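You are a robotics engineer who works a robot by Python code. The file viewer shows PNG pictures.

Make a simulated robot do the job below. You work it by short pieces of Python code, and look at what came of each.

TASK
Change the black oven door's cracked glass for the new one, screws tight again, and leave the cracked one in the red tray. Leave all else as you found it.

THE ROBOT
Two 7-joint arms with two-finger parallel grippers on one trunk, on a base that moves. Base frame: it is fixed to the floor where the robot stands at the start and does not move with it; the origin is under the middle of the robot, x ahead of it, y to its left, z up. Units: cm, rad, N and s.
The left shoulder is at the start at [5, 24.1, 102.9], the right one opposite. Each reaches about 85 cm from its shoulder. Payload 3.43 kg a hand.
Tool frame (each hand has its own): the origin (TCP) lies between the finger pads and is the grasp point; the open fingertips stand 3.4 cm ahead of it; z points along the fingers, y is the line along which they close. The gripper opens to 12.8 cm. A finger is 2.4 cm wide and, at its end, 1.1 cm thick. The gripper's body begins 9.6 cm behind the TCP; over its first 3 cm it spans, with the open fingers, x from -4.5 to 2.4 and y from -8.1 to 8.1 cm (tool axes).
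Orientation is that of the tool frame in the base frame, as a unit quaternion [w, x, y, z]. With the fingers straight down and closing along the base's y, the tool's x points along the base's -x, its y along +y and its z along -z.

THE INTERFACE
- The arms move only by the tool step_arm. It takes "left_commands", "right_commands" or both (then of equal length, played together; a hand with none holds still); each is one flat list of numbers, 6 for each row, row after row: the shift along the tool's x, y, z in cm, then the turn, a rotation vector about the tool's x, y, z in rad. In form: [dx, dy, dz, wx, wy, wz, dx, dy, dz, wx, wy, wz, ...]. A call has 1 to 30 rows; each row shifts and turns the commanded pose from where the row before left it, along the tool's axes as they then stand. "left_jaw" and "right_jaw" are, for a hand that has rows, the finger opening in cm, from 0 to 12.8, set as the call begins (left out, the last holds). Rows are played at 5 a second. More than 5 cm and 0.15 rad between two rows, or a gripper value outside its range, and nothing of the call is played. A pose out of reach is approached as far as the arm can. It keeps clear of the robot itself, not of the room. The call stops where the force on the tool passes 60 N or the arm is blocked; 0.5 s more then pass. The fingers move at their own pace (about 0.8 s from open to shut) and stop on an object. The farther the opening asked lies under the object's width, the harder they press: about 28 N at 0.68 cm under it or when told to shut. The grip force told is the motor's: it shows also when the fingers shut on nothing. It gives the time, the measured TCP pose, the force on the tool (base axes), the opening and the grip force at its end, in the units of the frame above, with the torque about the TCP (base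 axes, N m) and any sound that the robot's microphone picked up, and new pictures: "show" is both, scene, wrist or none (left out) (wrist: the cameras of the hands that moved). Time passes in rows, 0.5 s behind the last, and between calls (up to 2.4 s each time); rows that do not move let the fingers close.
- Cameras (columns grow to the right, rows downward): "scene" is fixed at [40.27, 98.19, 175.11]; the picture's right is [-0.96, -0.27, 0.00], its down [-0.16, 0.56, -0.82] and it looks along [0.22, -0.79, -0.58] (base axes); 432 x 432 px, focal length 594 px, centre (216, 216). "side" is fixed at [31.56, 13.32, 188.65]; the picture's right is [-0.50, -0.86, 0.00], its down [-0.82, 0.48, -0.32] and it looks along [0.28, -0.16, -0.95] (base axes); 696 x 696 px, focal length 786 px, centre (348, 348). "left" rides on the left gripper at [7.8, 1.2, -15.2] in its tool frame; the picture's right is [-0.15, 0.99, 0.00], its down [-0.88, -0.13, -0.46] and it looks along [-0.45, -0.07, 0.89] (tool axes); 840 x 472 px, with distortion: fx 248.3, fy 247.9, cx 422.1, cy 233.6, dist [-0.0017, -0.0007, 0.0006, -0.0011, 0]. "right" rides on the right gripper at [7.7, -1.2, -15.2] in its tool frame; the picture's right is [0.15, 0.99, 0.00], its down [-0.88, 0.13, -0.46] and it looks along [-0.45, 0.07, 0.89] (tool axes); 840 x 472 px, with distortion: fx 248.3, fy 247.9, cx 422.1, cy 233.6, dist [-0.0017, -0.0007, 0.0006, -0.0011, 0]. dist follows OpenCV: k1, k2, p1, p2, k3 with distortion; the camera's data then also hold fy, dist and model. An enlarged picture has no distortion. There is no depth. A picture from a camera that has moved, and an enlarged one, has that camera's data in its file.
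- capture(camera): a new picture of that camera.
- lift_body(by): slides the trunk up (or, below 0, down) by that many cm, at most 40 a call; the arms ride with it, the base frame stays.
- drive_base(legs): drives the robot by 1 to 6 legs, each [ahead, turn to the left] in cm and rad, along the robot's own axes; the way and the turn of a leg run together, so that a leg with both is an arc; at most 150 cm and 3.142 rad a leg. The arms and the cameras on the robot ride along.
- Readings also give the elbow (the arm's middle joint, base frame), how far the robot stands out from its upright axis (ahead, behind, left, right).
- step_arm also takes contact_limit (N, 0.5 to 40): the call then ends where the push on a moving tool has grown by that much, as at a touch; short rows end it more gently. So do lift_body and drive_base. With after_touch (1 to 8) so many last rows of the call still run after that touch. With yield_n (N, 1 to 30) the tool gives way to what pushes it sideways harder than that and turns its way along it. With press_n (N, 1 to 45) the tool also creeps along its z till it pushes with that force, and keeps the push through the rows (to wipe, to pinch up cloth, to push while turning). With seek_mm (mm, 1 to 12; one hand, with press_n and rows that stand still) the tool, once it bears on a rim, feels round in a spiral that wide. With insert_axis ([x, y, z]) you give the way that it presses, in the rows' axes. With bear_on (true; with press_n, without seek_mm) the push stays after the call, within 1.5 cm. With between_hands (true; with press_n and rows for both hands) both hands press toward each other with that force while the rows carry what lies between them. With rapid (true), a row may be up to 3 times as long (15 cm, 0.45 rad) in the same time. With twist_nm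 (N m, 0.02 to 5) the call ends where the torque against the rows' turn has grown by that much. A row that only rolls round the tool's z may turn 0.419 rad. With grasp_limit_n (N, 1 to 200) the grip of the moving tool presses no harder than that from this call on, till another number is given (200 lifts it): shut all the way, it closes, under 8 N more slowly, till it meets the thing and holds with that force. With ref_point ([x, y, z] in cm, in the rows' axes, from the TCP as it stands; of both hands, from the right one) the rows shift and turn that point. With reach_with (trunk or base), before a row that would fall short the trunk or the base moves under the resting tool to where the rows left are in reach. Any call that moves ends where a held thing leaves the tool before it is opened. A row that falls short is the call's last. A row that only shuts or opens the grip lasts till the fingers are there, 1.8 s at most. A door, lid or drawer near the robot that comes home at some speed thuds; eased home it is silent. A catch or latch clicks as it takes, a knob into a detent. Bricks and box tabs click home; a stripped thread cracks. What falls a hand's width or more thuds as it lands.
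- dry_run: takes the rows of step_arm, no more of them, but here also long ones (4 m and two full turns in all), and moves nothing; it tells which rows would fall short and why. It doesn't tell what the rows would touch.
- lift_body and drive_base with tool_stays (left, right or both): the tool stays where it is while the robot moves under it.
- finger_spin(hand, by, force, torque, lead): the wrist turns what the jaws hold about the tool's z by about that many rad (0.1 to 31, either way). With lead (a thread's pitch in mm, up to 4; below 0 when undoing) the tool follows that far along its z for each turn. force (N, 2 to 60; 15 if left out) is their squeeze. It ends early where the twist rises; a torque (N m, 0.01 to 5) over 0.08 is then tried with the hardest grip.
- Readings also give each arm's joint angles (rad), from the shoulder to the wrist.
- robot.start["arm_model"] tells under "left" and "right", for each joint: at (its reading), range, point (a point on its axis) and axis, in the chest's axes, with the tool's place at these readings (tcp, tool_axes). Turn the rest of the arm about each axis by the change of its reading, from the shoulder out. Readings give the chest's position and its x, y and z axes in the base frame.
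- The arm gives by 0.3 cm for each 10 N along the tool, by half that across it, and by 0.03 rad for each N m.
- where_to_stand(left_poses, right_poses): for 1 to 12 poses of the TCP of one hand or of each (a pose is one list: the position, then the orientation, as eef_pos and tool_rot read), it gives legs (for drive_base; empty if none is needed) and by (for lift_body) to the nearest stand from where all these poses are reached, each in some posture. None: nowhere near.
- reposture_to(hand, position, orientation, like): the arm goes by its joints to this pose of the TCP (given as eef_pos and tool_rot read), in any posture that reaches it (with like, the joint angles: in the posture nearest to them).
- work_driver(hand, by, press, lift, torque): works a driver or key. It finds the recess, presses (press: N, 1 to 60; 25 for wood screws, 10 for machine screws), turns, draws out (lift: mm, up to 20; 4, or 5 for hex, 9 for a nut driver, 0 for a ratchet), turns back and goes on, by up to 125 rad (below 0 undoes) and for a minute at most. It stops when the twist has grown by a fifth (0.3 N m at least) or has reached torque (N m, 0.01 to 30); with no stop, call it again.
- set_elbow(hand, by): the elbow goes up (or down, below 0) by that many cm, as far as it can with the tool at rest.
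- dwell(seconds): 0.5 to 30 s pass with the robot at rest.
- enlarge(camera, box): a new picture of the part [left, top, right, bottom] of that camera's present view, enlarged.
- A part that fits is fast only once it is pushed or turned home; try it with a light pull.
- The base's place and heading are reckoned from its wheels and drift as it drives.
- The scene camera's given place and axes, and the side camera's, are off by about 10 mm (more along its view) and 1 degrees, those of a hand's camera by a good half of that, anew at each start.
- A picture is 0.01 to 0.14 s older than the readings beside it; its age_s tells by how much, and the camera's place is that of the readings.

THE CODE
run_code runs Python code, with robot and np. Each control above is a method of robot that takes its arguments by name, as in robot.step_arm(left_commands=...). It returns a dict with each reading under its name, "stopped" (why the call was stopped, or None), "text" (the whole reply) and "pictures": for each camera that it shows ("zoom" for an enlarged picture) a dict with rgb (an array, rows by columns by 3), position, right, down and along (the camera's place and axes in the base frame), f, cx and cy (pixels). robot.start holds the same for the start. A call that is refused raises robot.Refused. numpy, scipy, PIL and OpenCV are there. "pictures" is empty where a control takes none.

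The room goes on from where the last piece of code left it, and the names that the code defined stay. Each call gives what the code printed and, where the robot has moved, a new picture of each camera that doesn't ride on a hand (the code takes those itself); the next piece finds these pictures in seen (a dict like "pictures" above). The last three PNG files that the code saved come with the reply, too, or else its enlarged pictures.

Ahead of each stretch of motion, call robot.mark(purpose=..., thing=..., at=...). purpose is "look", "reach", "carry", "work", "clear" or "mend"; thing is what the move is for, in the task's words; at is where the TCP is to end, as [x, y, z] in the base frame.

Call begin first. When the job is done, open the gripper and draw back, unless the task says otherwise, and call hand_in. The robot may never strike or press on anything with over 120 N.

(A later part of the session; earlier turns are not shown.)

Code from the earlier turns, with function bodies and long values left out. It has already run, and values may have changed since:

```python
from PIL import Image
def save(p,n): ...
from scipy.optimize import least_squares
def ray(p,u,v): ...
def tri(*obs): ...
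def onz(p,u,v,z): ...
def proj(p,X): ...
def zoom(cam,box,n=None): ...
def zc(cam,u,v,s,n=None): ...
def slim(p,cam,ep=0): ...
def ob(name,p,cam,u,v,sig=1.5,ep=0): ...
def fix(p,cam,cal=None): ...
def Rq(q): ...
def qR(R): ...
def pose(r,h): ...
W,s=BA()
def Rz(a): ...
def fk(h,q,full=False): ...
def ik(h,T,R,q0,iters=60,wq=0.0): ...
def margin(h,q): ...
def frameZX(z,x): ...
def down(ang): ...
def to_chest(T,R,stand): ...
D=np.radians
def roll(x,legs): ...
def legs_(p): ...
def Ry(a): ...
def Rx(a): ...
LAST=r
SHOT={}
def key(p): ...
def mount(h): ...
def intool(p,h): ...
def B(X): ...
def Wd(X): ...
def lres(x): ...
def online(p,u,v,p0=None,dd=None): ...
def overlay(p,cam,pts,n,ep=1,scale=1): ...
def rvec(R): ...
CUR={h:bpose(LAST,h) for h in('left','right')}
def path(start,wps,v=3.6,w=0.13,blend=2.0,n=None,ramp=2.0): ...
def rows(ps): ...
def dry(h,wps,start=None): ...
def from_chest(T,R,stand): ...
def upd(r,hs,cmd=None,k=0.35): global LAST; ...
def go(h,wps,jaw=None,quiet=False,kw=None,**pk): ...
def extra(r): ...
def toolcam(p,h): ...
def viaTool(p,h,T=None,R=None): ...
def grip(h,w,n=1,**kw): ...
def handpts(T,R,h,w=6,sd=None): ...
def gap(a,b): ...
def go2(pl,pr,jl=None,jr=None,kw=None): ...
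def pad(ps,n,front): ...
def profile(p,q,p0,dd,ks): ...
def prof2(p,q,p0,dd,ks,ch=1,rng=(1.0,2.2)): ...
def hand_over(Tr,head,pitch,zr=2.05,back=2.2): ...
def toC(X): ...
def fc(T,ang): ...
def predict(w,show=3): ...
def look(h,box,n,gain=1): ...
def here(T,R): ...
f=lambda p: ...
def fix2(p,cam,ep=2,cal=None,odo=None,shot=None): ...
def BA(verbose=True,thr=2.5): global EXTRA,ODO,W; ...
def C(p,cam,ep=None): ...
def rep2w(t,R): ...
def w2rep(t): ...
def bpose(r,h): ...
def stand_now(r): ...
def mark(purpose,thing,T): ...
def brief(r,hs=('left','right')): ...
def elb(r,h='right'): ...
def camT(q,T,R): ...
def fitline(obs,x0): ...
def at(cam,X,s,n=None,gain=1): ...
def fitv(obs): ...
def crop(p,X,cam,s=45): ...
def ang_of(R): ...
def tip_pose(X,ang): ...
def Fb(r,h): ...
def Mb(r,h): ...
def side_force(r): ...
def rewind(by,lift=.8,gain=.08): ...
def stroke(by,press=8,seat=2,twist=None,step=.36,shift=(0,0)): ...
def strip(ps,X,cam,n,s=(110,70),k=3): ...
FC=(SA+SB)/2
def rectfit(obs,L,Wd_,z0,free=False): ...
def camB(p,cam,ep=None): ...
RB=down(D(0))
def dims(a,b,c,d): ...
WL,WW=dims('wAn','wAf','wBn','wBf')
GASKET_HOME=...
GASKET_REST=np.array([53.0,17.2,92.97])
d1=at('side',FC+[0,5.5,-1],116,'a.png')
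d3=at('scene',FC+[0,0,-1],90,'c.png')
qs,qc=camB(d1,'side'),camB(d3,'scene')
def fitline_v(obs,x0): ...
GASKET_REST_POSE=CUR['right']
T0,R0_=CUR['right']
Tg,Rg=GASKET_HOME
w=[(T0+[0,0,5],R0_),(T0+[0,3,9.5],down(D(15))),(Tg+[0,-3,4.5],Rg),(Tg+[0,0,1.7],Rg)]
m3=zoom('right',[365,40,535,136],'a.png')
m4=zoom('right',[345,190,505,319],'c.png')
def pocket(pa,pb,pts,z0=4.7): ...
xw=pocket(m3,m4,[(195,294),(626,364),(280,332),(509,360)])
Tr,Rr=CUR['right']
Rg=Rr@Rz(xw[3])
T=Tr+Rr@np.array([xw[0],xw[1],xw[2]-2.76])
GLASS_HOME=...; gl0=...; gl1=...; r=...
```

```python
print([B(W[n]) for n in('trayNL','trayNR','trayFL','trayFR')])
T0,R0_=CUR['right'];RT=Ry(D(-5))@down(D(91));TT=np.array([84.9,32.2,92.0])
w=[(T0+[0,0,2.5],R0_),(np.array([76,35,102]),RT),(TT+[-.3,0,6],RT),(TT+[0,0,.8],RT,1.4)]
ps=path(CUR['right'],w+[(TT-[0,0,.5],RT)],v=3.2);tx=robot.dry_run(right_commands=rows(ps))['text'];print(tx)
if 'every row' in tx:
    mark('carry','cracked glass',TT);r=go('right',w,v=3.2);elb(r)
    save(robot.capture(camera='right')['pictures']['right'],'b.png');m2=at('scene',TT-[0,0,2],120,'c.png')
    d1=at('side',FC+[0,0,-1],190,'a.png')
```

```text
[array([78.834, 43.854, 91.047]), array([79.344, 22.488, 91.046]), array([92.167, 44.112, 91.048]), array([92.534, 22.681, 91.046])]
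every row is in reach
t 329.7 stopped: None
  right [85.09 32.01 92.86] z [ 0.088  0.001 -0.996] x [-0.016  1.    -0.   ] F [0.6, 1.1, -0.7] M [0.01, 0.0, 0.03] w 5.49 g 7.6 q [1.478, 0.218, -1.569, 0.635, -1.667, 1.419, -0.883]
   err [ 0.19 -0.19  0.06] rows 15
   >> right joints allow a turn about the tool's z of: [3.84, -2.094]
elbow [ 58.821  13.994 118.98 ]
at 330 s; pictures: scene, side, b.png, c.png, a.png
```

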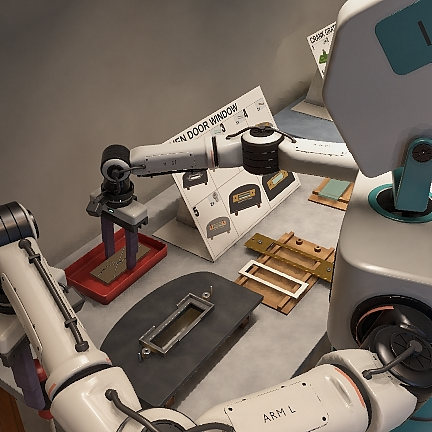

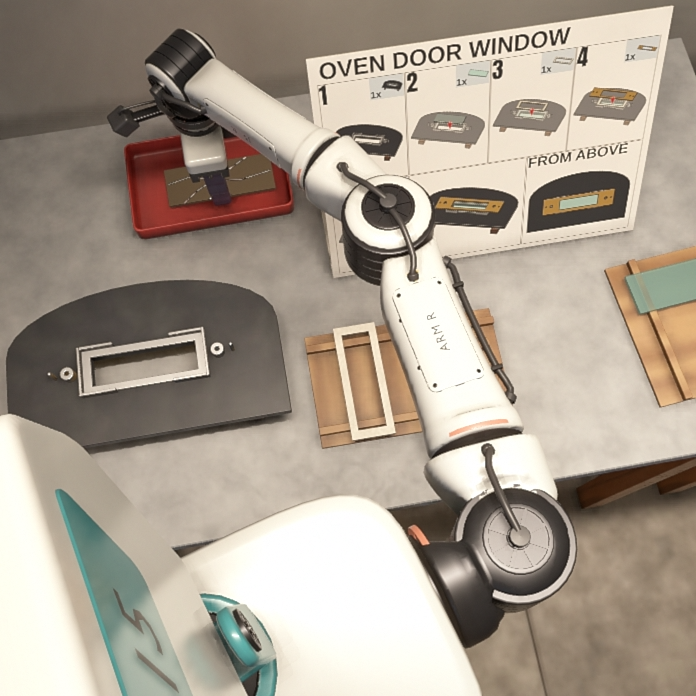

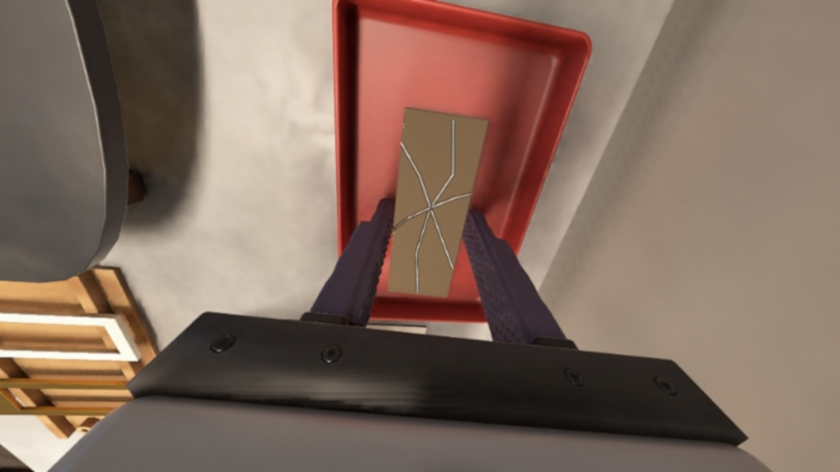

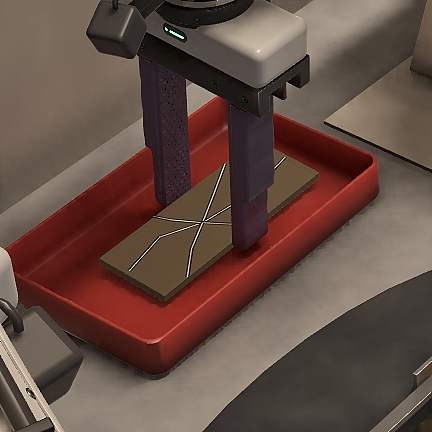

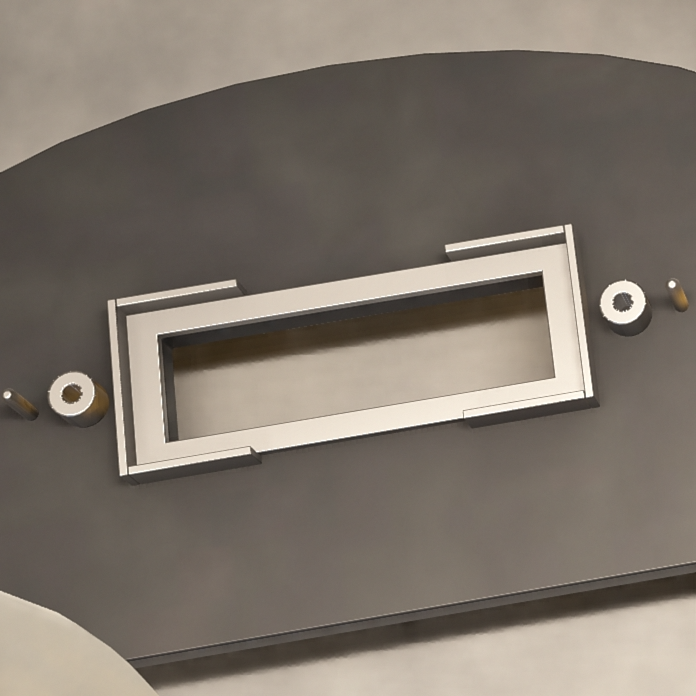

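```python
r=go('right',[(CUR['right'][0]-[0,0,1.5],None)],v=.2,blend=1,kw=dict(contact_limit=2.5))
T0,R0_=CUR['right'];mark('clear','cracked glass',T0+[0,0,6]);r=grip('right',6.7)
gc=np.mean([B(W[n]) for n in('gFL','gNL','gFR','gNR')],0);d_=B(W['gFL'])+B(W['gNL'])-B(W['gFR'])-B(W['gNR']);ga=np.arctan2(d_[1],d_[0]);print(gc,np.degrees(ga))
RNG=down(ga)
w=[(T0-5.5*R0_[:,2],R0_,1.5),(np.array([68,30,103]),down(D(90))),(np.array([59,16,104]),down(D(90))),(np.array([gc[0],gc[1]+5,100]),RNG),(np.array([gc[0],gc[1],96.2]),RNG)]
ps=path(CUR['right'],w,v=4.0);tx=robot.dry_run(right_commands=rows(ps))['text'];print(len(ps),tx)
if 'every row' in tx:
    mark('reach','new glass',[gc[0],gc[1],93]);r=go('right',w,v=4.0,jaw=7.4);elb(r)
    m3=zoom('right',[365,70,535,166],'a.png');m4=zoom('right',[345,225,485,304],'b.png');m2=at('scene',TT-[0,0,3],120,'c.png')
```

```text
t 331.3 stopped: stopped in row 6 (right hand): the force on the tool changed by as much as was asked; the commanded pose now lies on the row's line, as far along as the tool got
  right [84.989 32.185 92.45 ] z [ 0.088  0.001 -0.996] x [-0.017  1.    -0.   ] F [-0.5, 0.8, -0.6] M [0.02, 0.01, -0.02] w 5.49 g 7.8 q [1.47, 0.216, -1.571, 0.637, -1.667, 1.41, -0.88]
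   err [0.023 0.052 1.129] rows 9
   >> right joints allow a turn about the tool's z of: [3.84, -2.094]
   >> stopped in row 6 (right hand): the force on the tool changed by as much as was asked; the commanded pose now lies on the row's line, as far along as the tool got
t 331.9 stopped: None
  right [84.986 32.194 92.45 ] z [ 0.088  0.001 -0.996] x [-0.017  1.    -0.   ] F [0.7, 0.1, 0.3] M [-0.04, 0.0, 0.04] w 6.67 g 0.0 q [1.47, 0.216, -1.571, 0.635, -1.667, 1.41, -0.88]
   >> right joints allow a turn about the tool's z of: [3.84, -2.094]
[ 59.132 -27.615  90.017] 95.41777055933329
26 every row is in reach
t 337.3 stopped: None
  right [ 58.964 -27.823  96.05 ] z [-0.002  0.004 -1.   ] x [-0.092  0.996  0.004] F [0.3, -1.3, 0.2] M [0.07, 0.0, 0.02] w 7.38 g 0.0 q [1.508, 1.859, -1.597, 1.405, -1.536, 1.491, -1.838]
   err [-0.167 -0.208 -0.15 ] rows 25
   >> right joints allow a turn about the tool's z of: [4.712, -1.047]
elbow [ 29.791 -20.415 121.86 ]
at 337 s; pictures: scene, side, a.png, b.png, c.png
```

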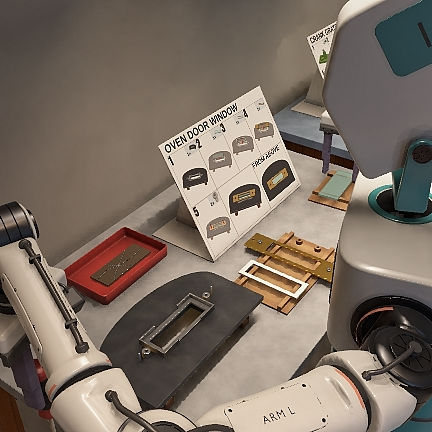

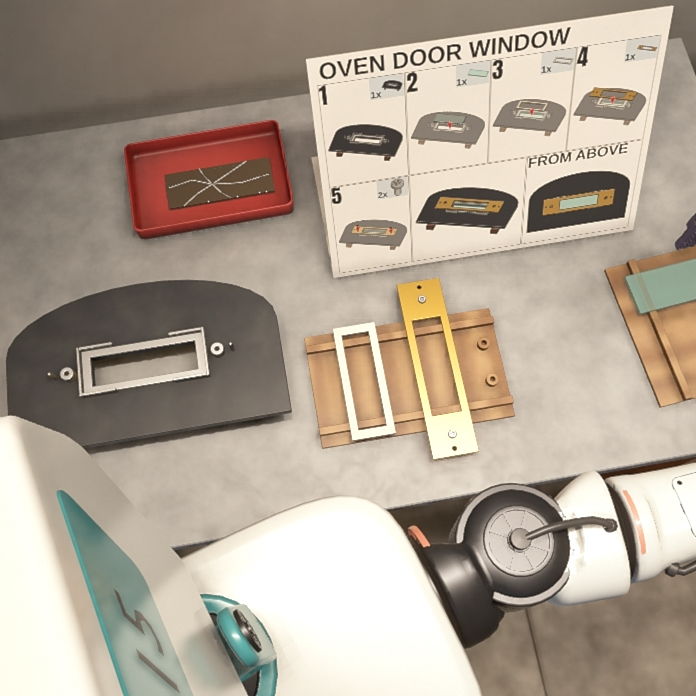

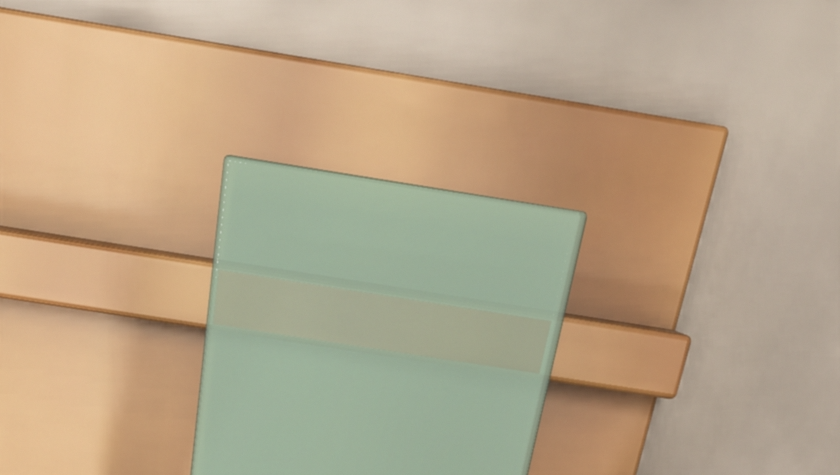

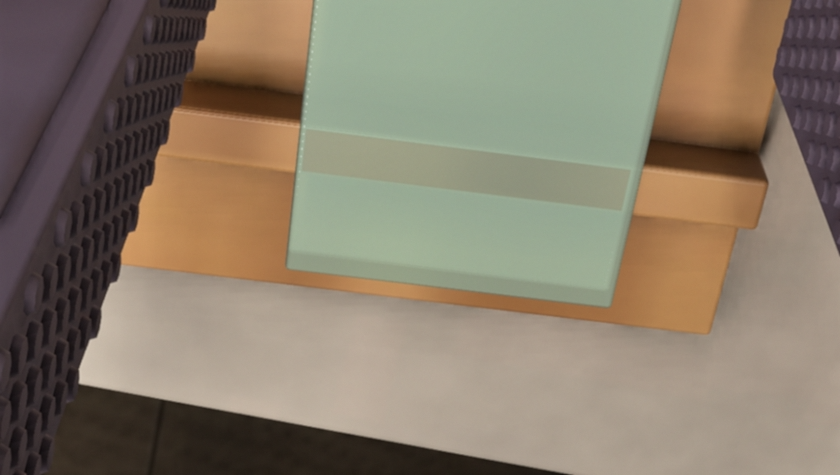

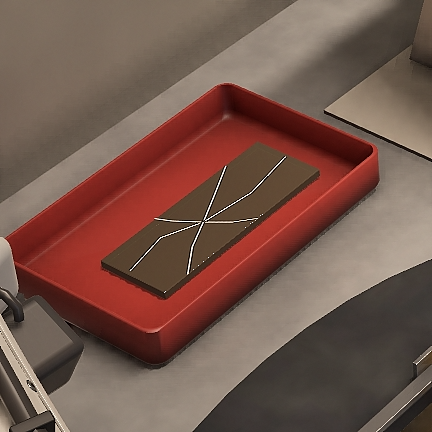

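```python
def rect(pa,pb,pts,L,Wd_,z0,free=False,name=''):
    qa,qb=toolcam(pa,'right'),toolcam(pb,'right')
    x,f_=rectfit([(qa,*pts[0],1,-1),(qa,*pts[1],1,1),(qb,*pts[2],-1,-1),(qb,*pts[3],-1,1)],L,Wd_,z0,free);print(name,x,'res',np.abs(f_).max().round(2));return x
pts=[(224,155),(587,211),(286,268),(610,306)]
for L_,W_ in((14.95,5.486),(15.0,5.5),(15.05,5.5)): xg=rect(m3,m4,pts,L_,W_,6.2,name=(L_,W_))
print(CUR['right'][0],bpose(LAST,'right')[0])
for n,p,uv in(('gNL',m3,pts[0]),('gFL',m3,pts[1]),('gNR',m4,pts[2]),('gFR',m4,pts[3]),('b2FL',m3,(727,128))): ob(n,p,'right',*uv,1.5,3)
s=BA();print(dims('gFL','gNL','gFR','gNR'),[B(W[n]) for n in('gFL','gNR','b2FL')],SHOT[key(slim(m3,'right'))])
q=toolcam(gl1[1],'right');print('old glass end in hand',onz(q,256,307,3.05),onz(q,613,346,3.05))
q=toolcam(gl0[0],'right');print(onz(q,196,335,3.05),onz(q,609,398,3.05),'wall',onz(q,163,295,2.76),onz(q,644,370,2.76))
```

```text
(14.95, 5.486) [ 0.345  0.138  5.922  0.002 -0.003] res 1.21
(15.0, 5.5) [ 0.321  0.143  5.986  0.002 -0.003] res 1.08
(15.05, 5.5) [ 0.298  0.147  6.035  0.001 -0.002] res 0.83
[ 59.073 -27.687  96.147] [ 58.964 -27.823  96.05 ]
side [ 0.055 -0.376 -0.671] [-0.042 -0.498  2.44 ]
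scene [ 0.778 -0.72   0.029] [ 0.561 -1.443 -0.391]
left [-0.204 -0.437  0.008] [-0.116  0.267  0.42 ]
right [-0.249 -0.647  0.191] [-0.329 -0.446  0.817]
odo [-0.177  0.788 -0.015 -0.836  1.079  0.015 -0.832  1.133  0.013] extra [1.136 0.093]
  res gFR left 0 [ 5.976 -0.112]
  res gNL right 1 [-4.249  0.1  ]
  res pinB right 3 [-1.257  2.537]
(np.float64(14.979337717214964), np.float64(5.453054257502028)) [array([ 61.139, -19.53 ,  90.174]), array([ 57.06 , -34.941,  90.178]), array([ 63.232, -17.867,  88.585])] [-0.     0.     0.    -0.041 -0.013 -0.023]
old glass end in hand [-7.464 -2.686  3.05 ] [-7.426  2.733  3.05 ]
[ 7.381 -2.743  3.05 ] [7.397 2.645 3.05 ] wall [ 7.768 -3.174  2.76 ] [7.777 2.929 2.76 ]
at 337 s; pictures: none, as the robot has not moved
```

```python
xg=rect(m3,m4,pts,14.96,5.47,6.0)
Tr,Rr=CUR['right'];Rg=Rr@Rz(xg[3]);T=Tr+Rr@np.array([xg[0],xg[1],xg[2]-3.0])
mark('reach','new glass',T)
r=go('right',[(T,Rg)],v=1.2,jaw=6.8,kw=dict(contact_limit=3))
if not r['stopped']:
    r=grip('right',0,grasp_limit_n=9)
    mark('carry','new glass',T+[0,0,2])
    r=go('right',[(CUR['right'][0]+[0,0,2],None)],v=.6,blend=1)
    ng=[zoom('right',[365,40,535,136],'a.png'),zoom('right',[345,240,485,319],'b.png')];m2=at('scene',T,72,'c.png')
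```

```text
[ 0.33   0.139  5.935  0.    -0.002] res 0.88
t 339.2 stopped: None
  right [ 59.133 -27.416  93.26 ] z [-0.001  0.003 -1.   ] x [-0.091  0.996  0.003] F [-1.0, -0.3, 0.1] M [0.0, 0.02, -0.04] w 6.77 g 0.1 q [1.478, 1.84, -1.665, 1.401, -1.513, 1.395, -1.827]
   err [-0.046 -0.073  0.047] rows 5
   >> right joints allow a turn about the tool's z of: [4.712, -1.047]
t 340.5 stopped: None
  right [ 59.12 -27.41  93.25] z [-0.003  0.002 -1.   ] x [-0.091  0.996  0.002] F [-0.1, 0.5, -0.2] M [0.0, -0.04, 0.05] w 5.48 g 8.1 q [1.478, 1.838, -1.665, 1.401, -1.513, 1.396, -1.826]
   >> right joints allow a turn about the tool's z of: [4.712, -1.047]
t 341.8 stopped: None
  right [ 58.985 -27.312  95.25 ] z [-0.001  0.003 -1.   ] x [-0.091  0.996  0.003] F [-0.5, -0.3, -0.5] M [-0.01, 0.02, 0.01] w 5.48 g 8.7 q [1.52, 1.85, -1.628, 1.414, -1.539, 1.471, -1.822]
   err [-0.171  0.062  0.017] rows 5
   >> right joints allow a turn about the tool's z of: [4.712, -1.047]
at 342 s; pictures: scene, side, a.png, b.png, c.png
```

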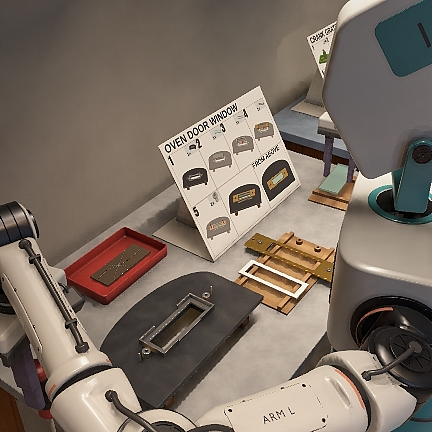

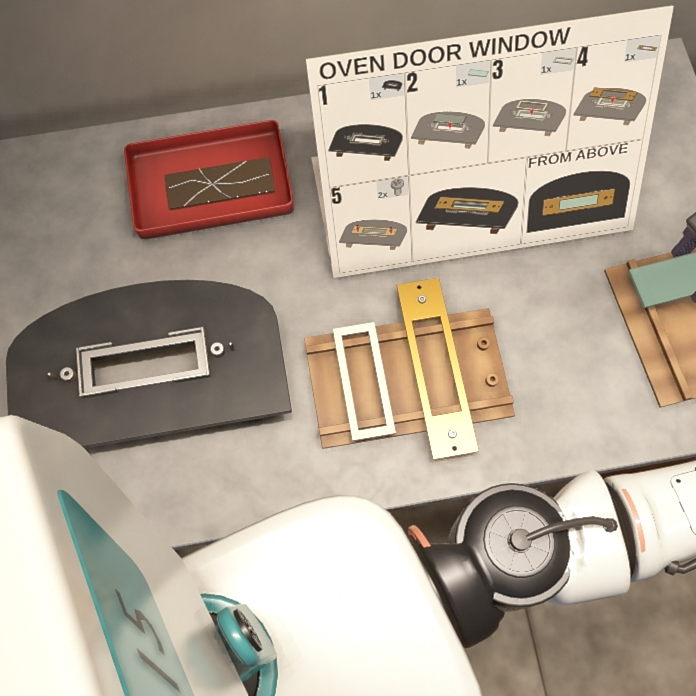

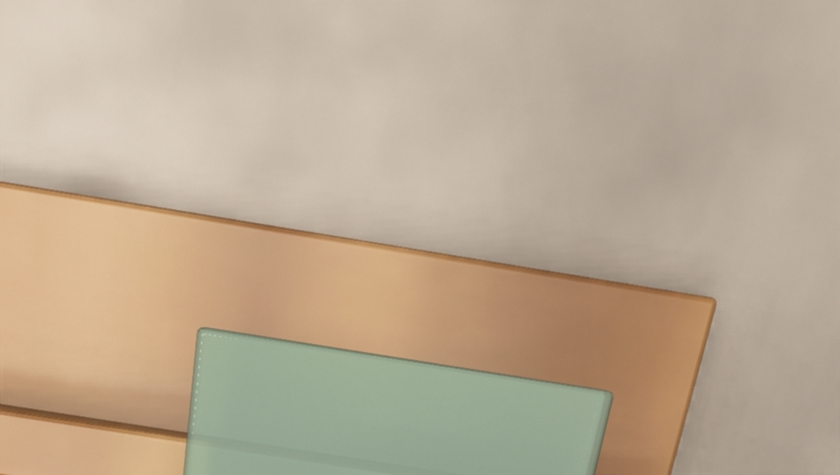

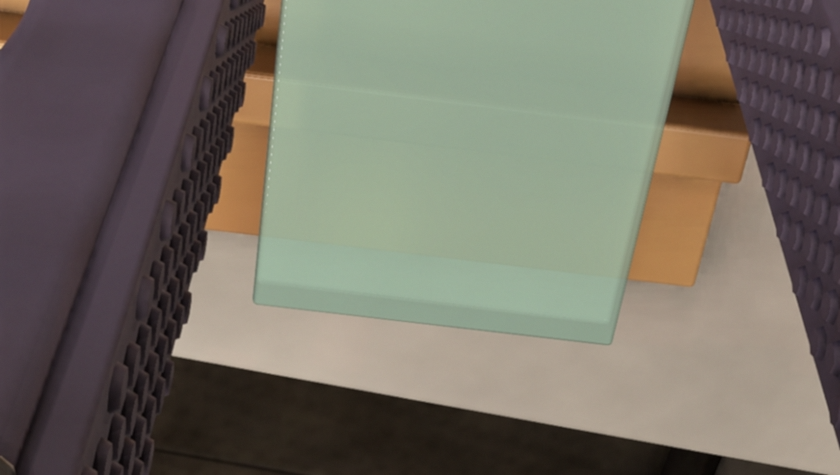

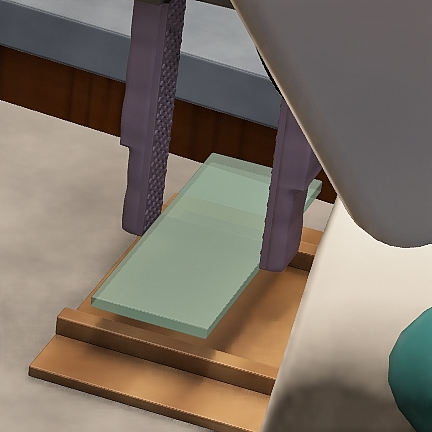

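```python
xh=rect(ng[0],ng[1],[(199,327),(613,391),(253,302),(611,345)],14.96,5.47,3.0,name='in hand')
T0,R0_=CUR['right'];Tg,Rg=GLASS_HOME
w=[(T0+[0,3,5],R0_),(np.array([58.6,15,103]),Rg),(Tg+[0,-1.5,5],Rg),(Tg+[0,0,1.4],Rg,1.6)]
mark('carry','new glass',Tg);r=go('right',w,v=3.8)
m3=zoom('right',[365,40,535,136],'a.png');m4=zoom('right',[345,240,485,319],'b.png');m2=at('scene',FC+[0,0,0],90,'c.png')
```

```text
in hand [-0.004 -0.007  3.198  0.    -0.005] res 1.23
t 346.9 stopped: None
  right [58.508 44.003 99.03 ] z [ 0.001 -0.006 -1.   ] x [-0.007  1.    -0.006] F [0.5, -0.4, -1.4] M [-0.01, 0.01, 0.03] w 5.48 g 8.6 q [1.553, 0.225, -1.538, 1.599, -1.587, 1.606, 0.075]
   err [-0.118  0.147 -0.194] rows 23
   >> right joints allow a turn about the tool's z of: [2.793, -2.967]
at 347 s; pictures: scene, side, a.png, b.png, c.png
```

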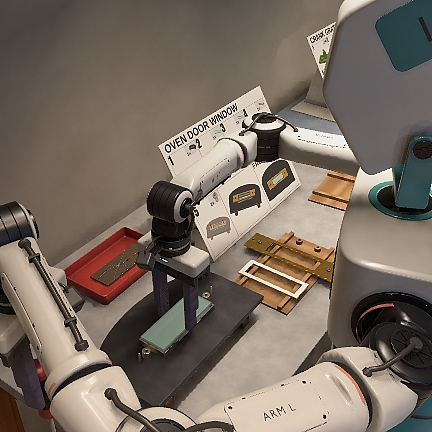

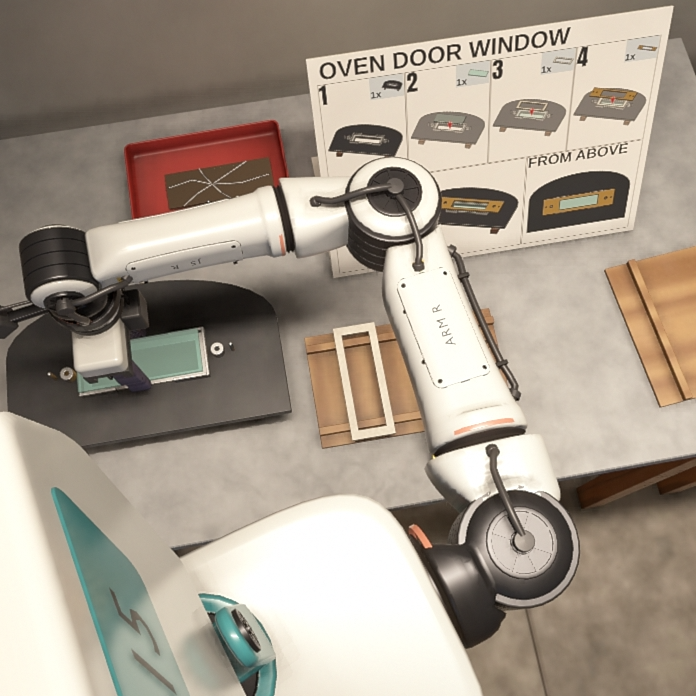

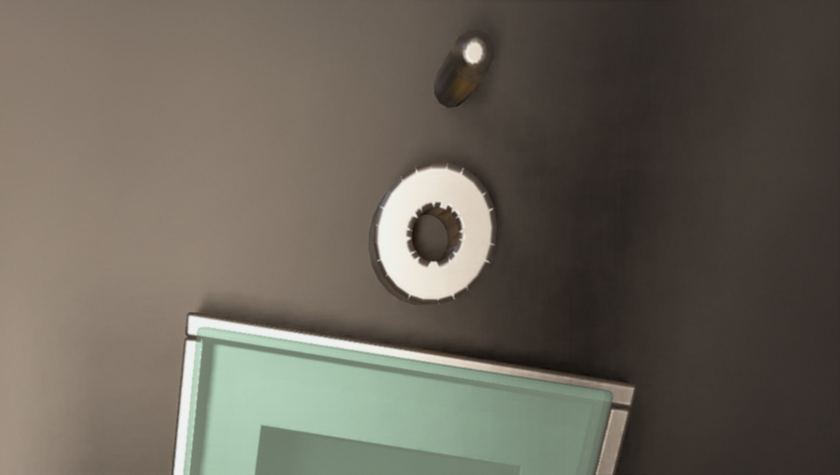

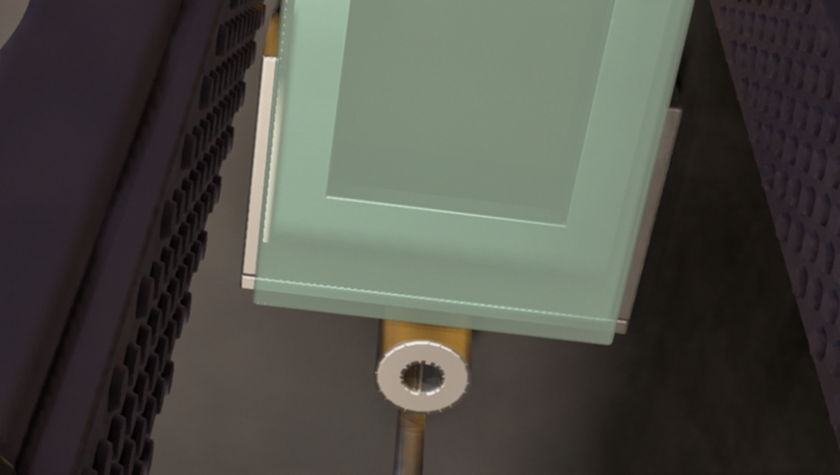

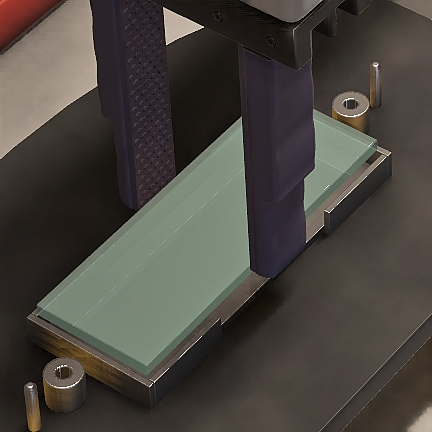

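```python
WL,WW=dims('wAn','wAf','wBn','wBf');print(WL,WW)
ptsw=[(187,313),(635,386),(242,287),(627,333)];ptsg=[(199,327),(613,391),(253,302),(611,345)]
xw=rect(m3,m4,ptsw,WL,WW,4.1,name='pocket')
for L_,W_ in((14.96,5.47),(14.9,5.45)): xh=rect(m3,m4,ptsg,L_,W_,3.0,name='glass')
qa,qb=toolcam(m3,'right'),toolcam(m4,'right')
for zg in(3.0,3.15):
    g=np.array([onz(q,*p,zg) for q,p in zip((qa,qa,qb,qb),ptsg)]);print(zg,g[:,:2].ravel())
w_=np.array([onz(q,*p,xw[2]) for q,p in zip((qa,qa,qb,qb),ptsw)]);print(w_[:,:2].ravel())
```

```text
15.60535225541804 6.142561177816238
pocket [-0.209  0.095  4.061  0.003  0.002] res 0.82
glass [-0.004 -0.007  3.198  0.    -0.005] res 1.23
glass [ 0.026 -0.013  3.129  0.001 -0.005] res 1.28
3.0 [ 7.477 -2.712  7.485  2.663 -7.331 -2.734 -7.367  2.687]
3.15 [ 7.475 -2.722  7.484  2.699 -7.462 -2.745 -7.498  2.724]
[ 7.607 -2.962  7.575  3.199 -7.976 -3.003 -8.008  3.151]
at 347 s; pictures: none, as the robot has not moved
```

```python
def rel(h,d,yaw=0,n=2,jaw=None,**kw):
    T,R=CUR[h];tgt=(T+R@np.array(d,float),R@Rz(yaw));ps=[(T+(tgt[0]-T)*k/n,R@Rz(yaw*k/n)) for k in range(n+1)]
    a={h+'_commands':rows(ps)};a.update(kw)
    if jaw is not None: a[h+'_jaw']=float(jaw)
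    r=robot.step_arm(**a);upd(r,[h],{h:tgt},k=.15);brief(r,[h]);return r
r=rel('right',[-.22,.11,.2],.003,contact_limit=3)
m3=zoom('right',[365,40,535,136],'a.png');m4=zoom('right',[345,240,485,319],'b.png')
```

```text
t 347.6 stopped: None
  right [58.533 43.744 98.81 ] z [ 0.001 -0.006 -1.   ] x [ 0.     1.    -0.006] F [-0.3, 0.1, -0.2] M [0.03, 0.03, 0.01] w 5.48 g 8.6 q [1.55, 0.234, -1.539, 1.604, -1.59, 1.604, 0.079]
at 348 s; pictures: scene, side, a.png, b.png
```

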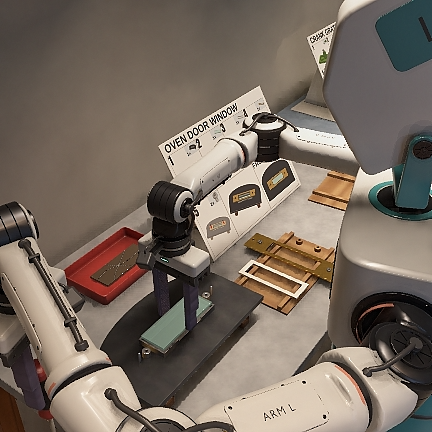

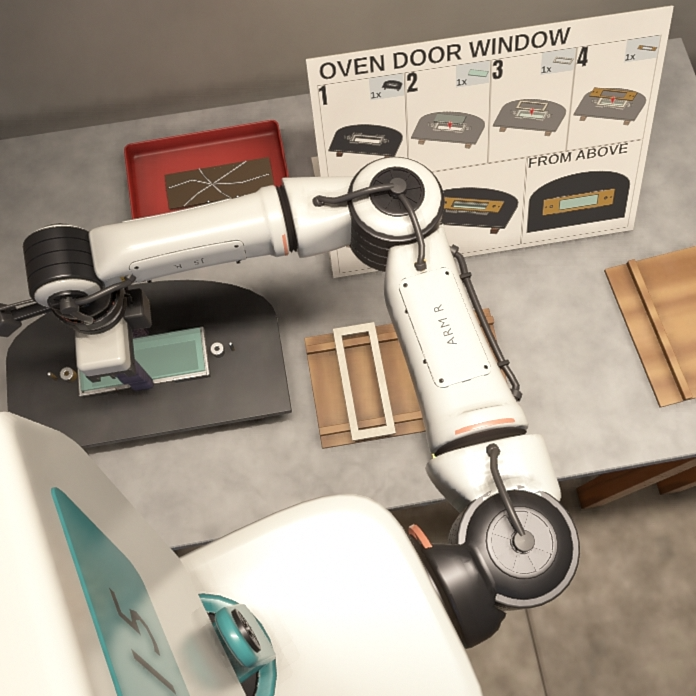

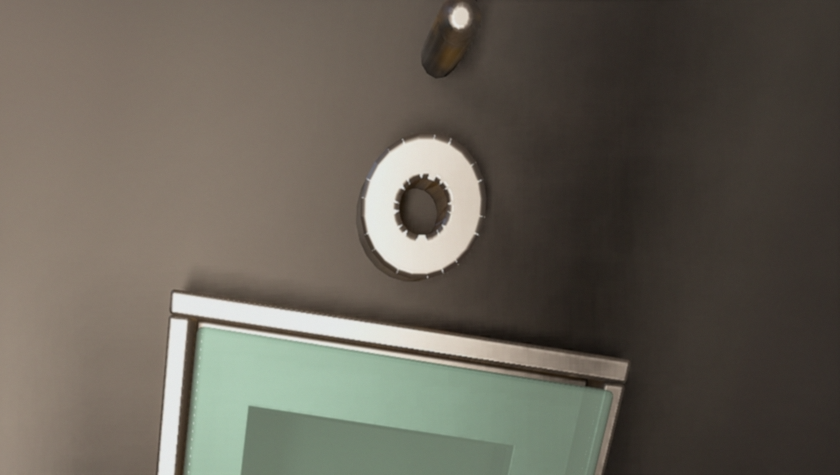

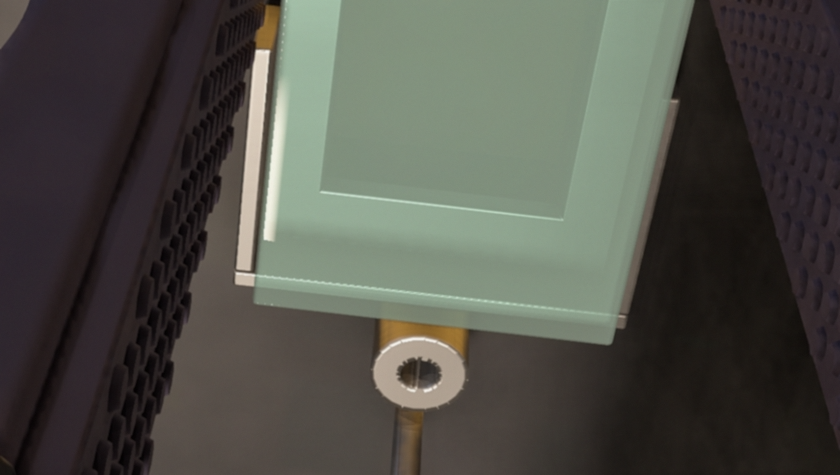

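```python
def offs(pa,pb,ptsw,ptsg,zg,end=.33):
    xw=rect(pa,pb,ptsw,WL,WW,4.1,name='pocket');qa,qb=toolcam(pa,'right'),toolcam(pb,'right')
    g=np.array([onz(q,*p,zg) for q,p in zip((qa,qa,qb,qb),ptsg)]);w_=np.array([onz(q,*p,xw[2]) for q,p in zip((qa,qa,qb,qb),ptsw)])
    dx=w_[:2,0].mean()-g[:2,0].mean()-end;dA=w_[:2,1].mean()-g[:2,1].mean();dB=w_[2:,1].mean()-g[2:,1].mean()
    out=(dx,(dA+dB)/2,(dA-dB)/15.3,xw[2]);print('dx,dy,yaw,z',np.round(out,3));return out
dx,dy,yw,zw=offs(m3,m4,[(171,290),(630,361),(235,284),(626,328)],ptsg,3.15)
if abs(dx)<.12 and abs(dy)<.12:
    T,R=CUR['right'];tg=(T+R@np.array([dx*.8,dy*.8,.08]),R@Rz(yw*.8));dz=zw+.29-3.15+.25
    ps=[CUR['right'],tg]+[(tg[0]-[0,0,dz*k/8],tg[1]) for k in range(1,9)]
    r=robot.step_arm(right_commands=rows(ps),contact_limit=3);upd(r,['right'],{'right':ps[-1]});brief(r,['right'])
    m3=zoom('right',[365,40,535,136],'a.png');m4=zoom('right',[345,240,485,319],'b.png');m2=at('scene',FC+[0,0,0],90,'c.png')
```

```text
pocket [ 0.053 -0.058  3.824 -0.005  0.004] res 0.91
dx,dy,yaw,z [ 0.044 -0.046 -0.005  3.824]
t 348.9 stopped: stopped in row 4 (right hand): the force on the tool changed by as much as was asked; the commanded pose now lies on the row's line, as far along as the tool got
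  right [58.571 43.813 98.7  ] z [ 0.001 -0.006 -1.   ] x [-0.007  1.    -0.006] F [-0.3, -0.1, -2.3] M [0.04, -0.01, -0.03] w 5.48 g 8.0 q [1.546, 0.234, -1.541, 1.604, -1.592, 1.6, 0.07]
at 349 s; pictures: scene, side, a.png, b.png, c.png
```

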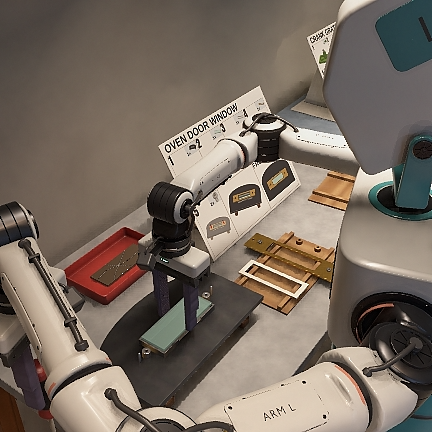

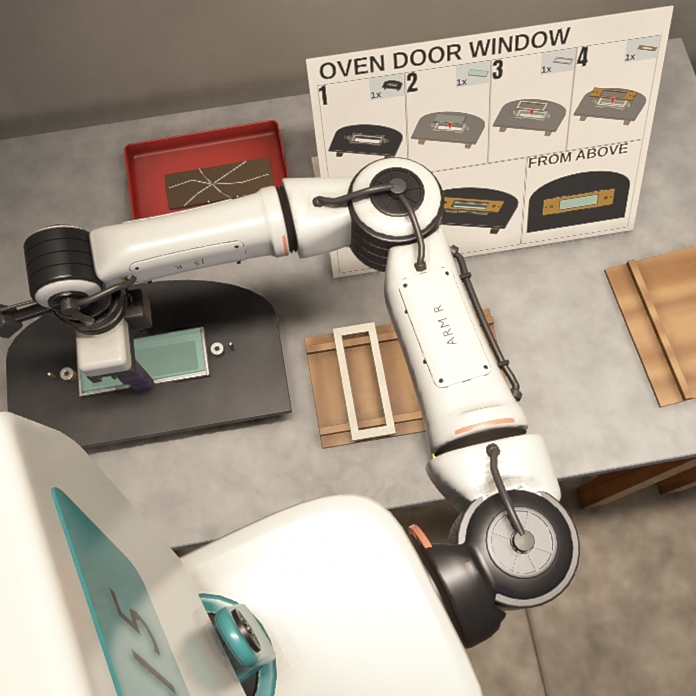

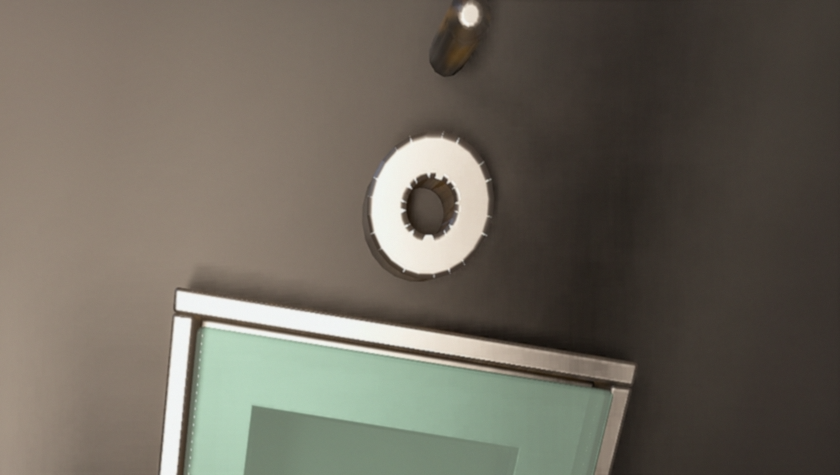

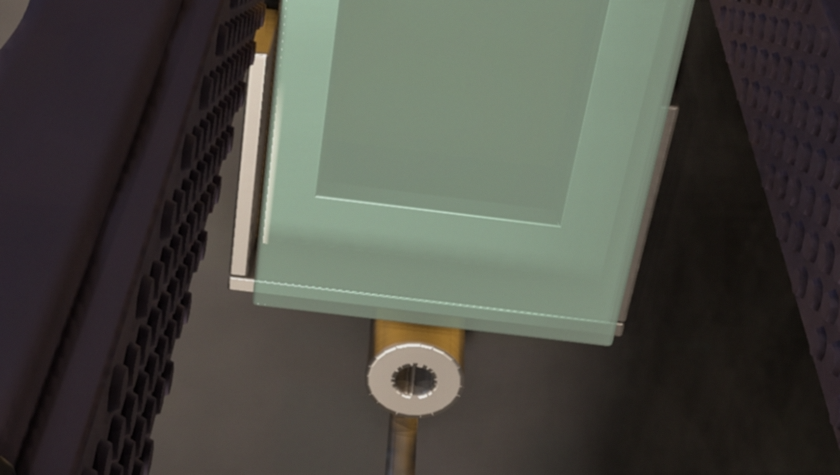

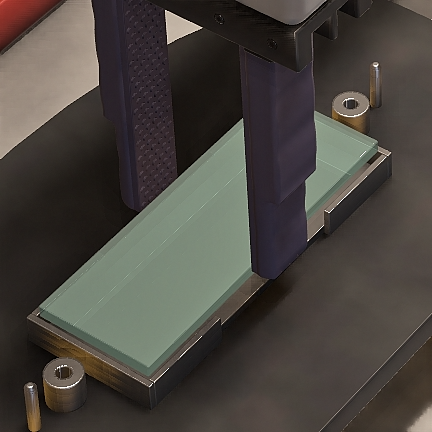

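```python
dx,dy,yw,zw=offs(m3,m4,[(175,288),(635,365),(230,289),(623,335)],ptsg,3.15)
k5=at('side',FC+[0,-5.5,-1],116,'a.png');k6=at('left',FC+[0,3,-1],140,'b.png')
im=Image.new('RGB',(1200,800))
for i,(p,u,v) in enumerate(((m3,195,320),(m3,615,385),(m4,250,285),(m4,615,330))):
    im.paste(Image.fromarray(p['rgb']).crop((u-60,v-40,u+60,v+40)).resize((600,400),Image.BICUBIC),(600*(i%2),400*(i//2)))
im.save('c.png')
```

```text
pocket [ 0.048 -0.059  3.699  0.003  0.001] res 1.65
dx,dy,yaw,z [ 0.039 -0.046  0.002  3.699]
at 349 s; pictures: a.png, b.png, c.png
```

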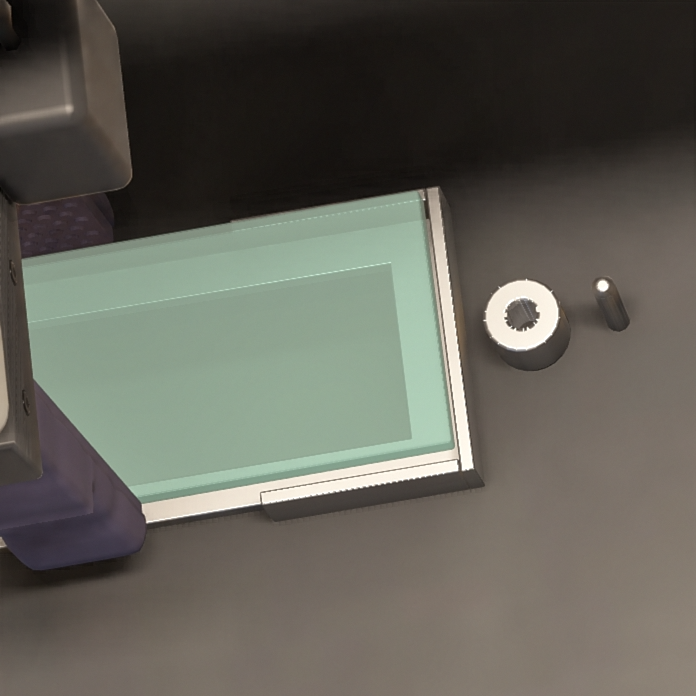

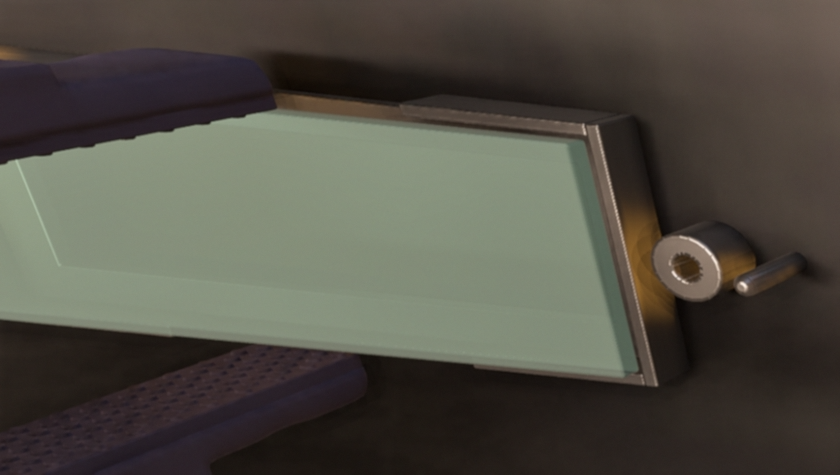

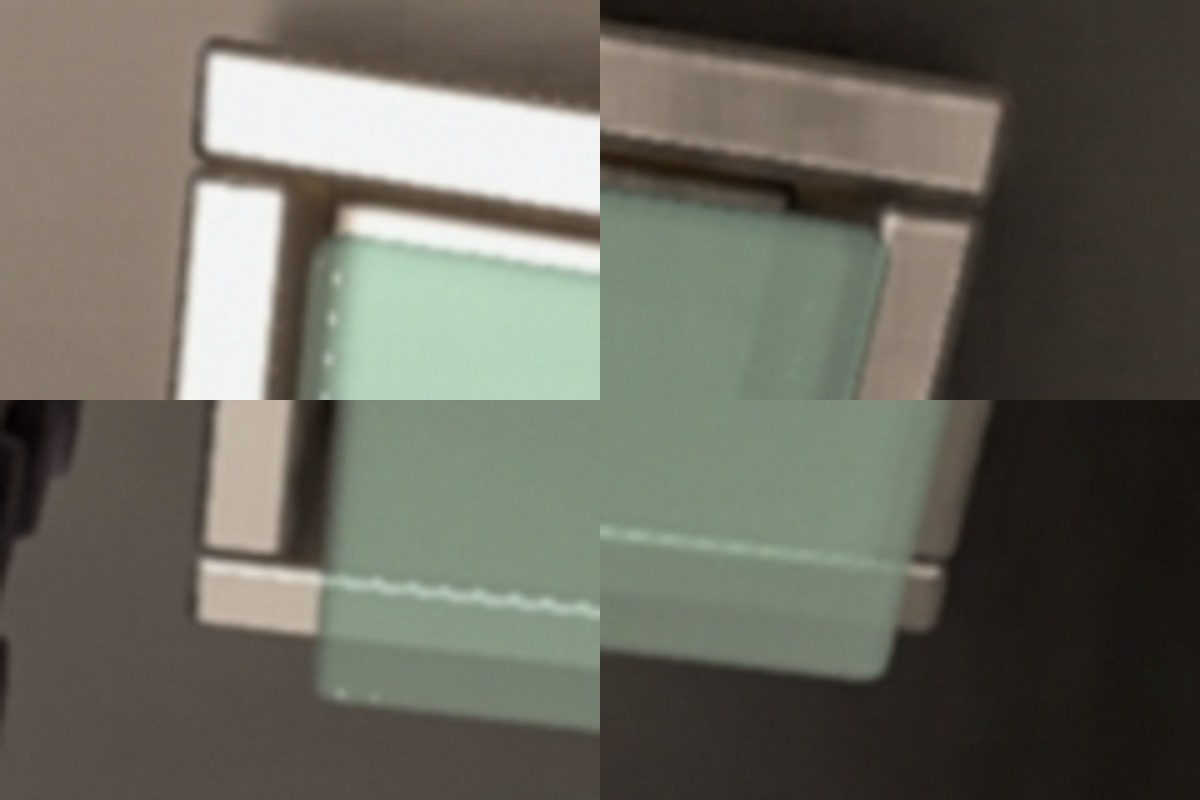

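```python
r=robot.step_arm(right_commands=[.06,-.06,-.03,0,0,0]+[0,0,0,0,0,0]+[0,0,.12,0,0,0]*9,contact_limit=3);upd(r,['right']);brief(r,['right'])
m3=zoom('right',[365,40,535,136],'a.png');m4=zoom('right',[345,240,485,319],'b.png');m2=at('scene',FC+[0,0,0],90,'c.png')
```

```text
t 351.8 stopped: stopped in row 11 (right hand): the force on the tool changed by as much as was asked; the commanded pose now lies on the row's line, as far along as the tool got
  right [58.629 43.717 97.8  ] z [-0.003 -0.001 -1.   ] x [-0.007  1.    -0.001] F [0.1, -0.1, 1.1] M [-0.11, 0.03, -0.01] w 5.48 g 8.2 q [1.531, 0.237, -1.55, 1.607, -1.607, 1.585, 0.07]
at 352 s; pictures: scene, side, a.png, b.png, c.png
```

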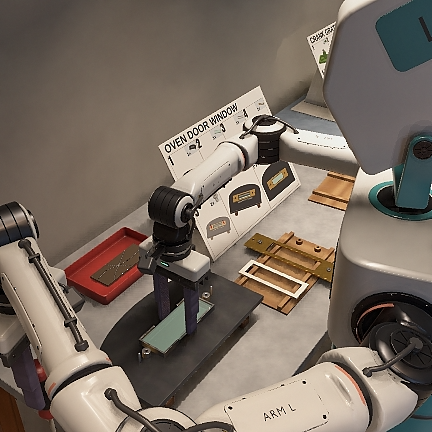

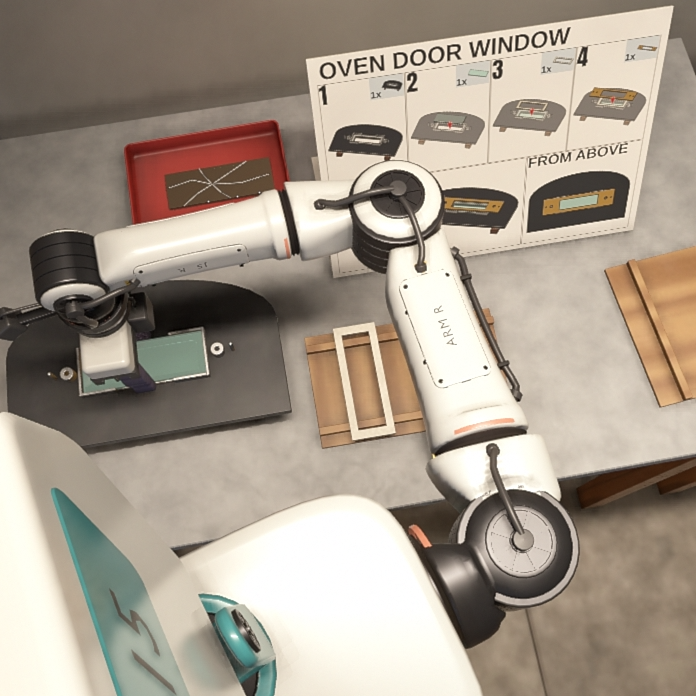

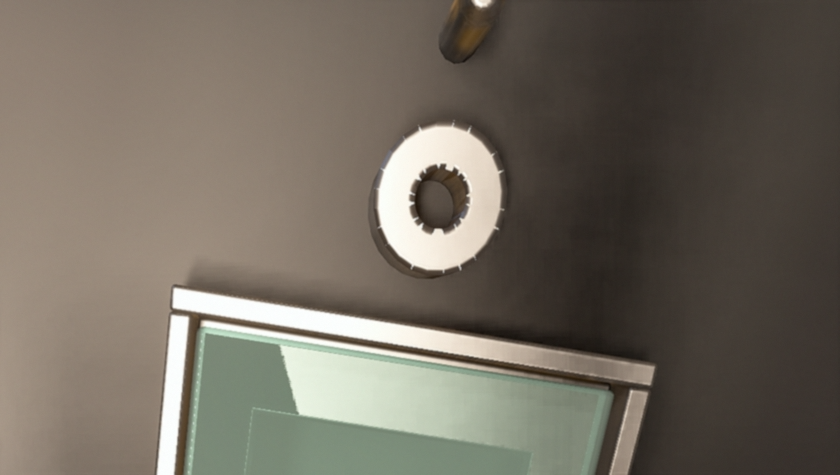

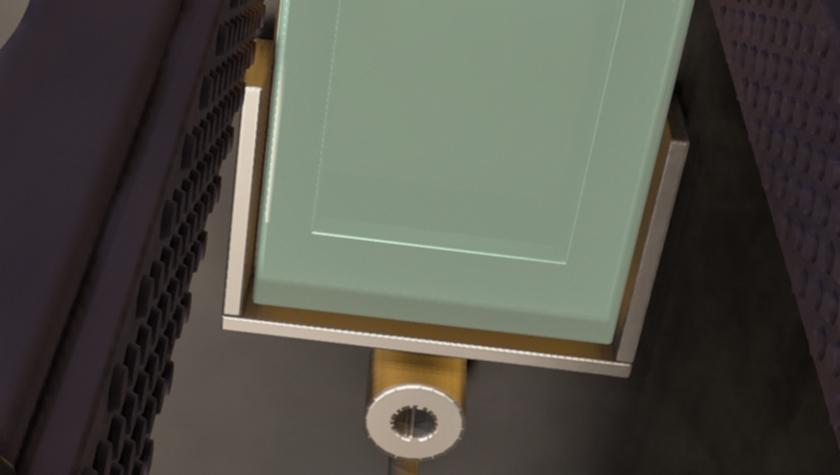

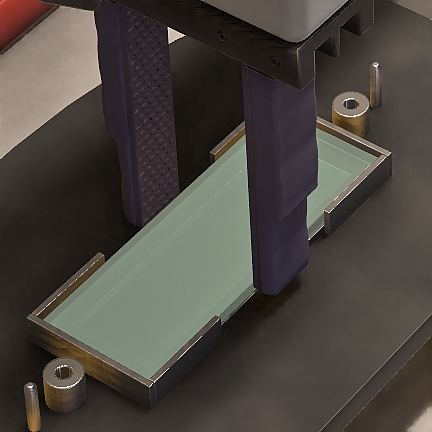

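```python
GLASS_SEAT=CUR['right'];T0,R0_=CUR['right'];mark('clear','new glass',T0+[0,0,4]);r=grip('right',6.8)
Tg,Rg=GASKET_REST_POSE;Tg=np.array([53.02,17.2,93.1])
w=[(T0+[0,0,4.5],R0_,1.3),(Tg+[0,3,9],down(D(10))),(Tg+[0,0,2.3],RB,1.2)]
mark('reach','gasket',Tg);r=go('right',w,v=3.8,w=.14)
m3=zoom('right',[365,70,535,166],'a.png');m4=zoom('right',[345,230,485,309],'b.png');d3=at('scene',FC+[0,0,-1],90,'c.png')
```

```text
t 352.5 stopped: None
  right [58.638 43.721 97.79 ] z [-0.003 -0.001 -1.   ] x [-0.007  1.    -0.001] F [-0.5, -0.4, 0.7] M [0.0, 0.0, -0.01] w 6.78 g 0.0 q [1.531, 0.237, -1.55, 1.607, -1.607, 1.583, 0.07]
   >> right joints allow a turn about the tool's z of: [2.967, -2.967]
t 356.0 stopped: None
  right [52.821 17.326 95.5  ] z [ 0.005 -0.005 -1.   ] x [ 1.    -0.     0.005] F [-0.1, 0.6, 0.3] M [0.0, 0.02, 0.0] w 6.78 g 0.1 q [1.435, 1.168, -1.573, 2.398, -1.705, 1.531, 1.515]
   err [-0.199  0.126  0.1  ] rows 16
   >> right joints allow a turn about the tool's z of: [1.396, -4.538]
at 356 s; pictures: scene, side, a.png, b.png, c.png
```

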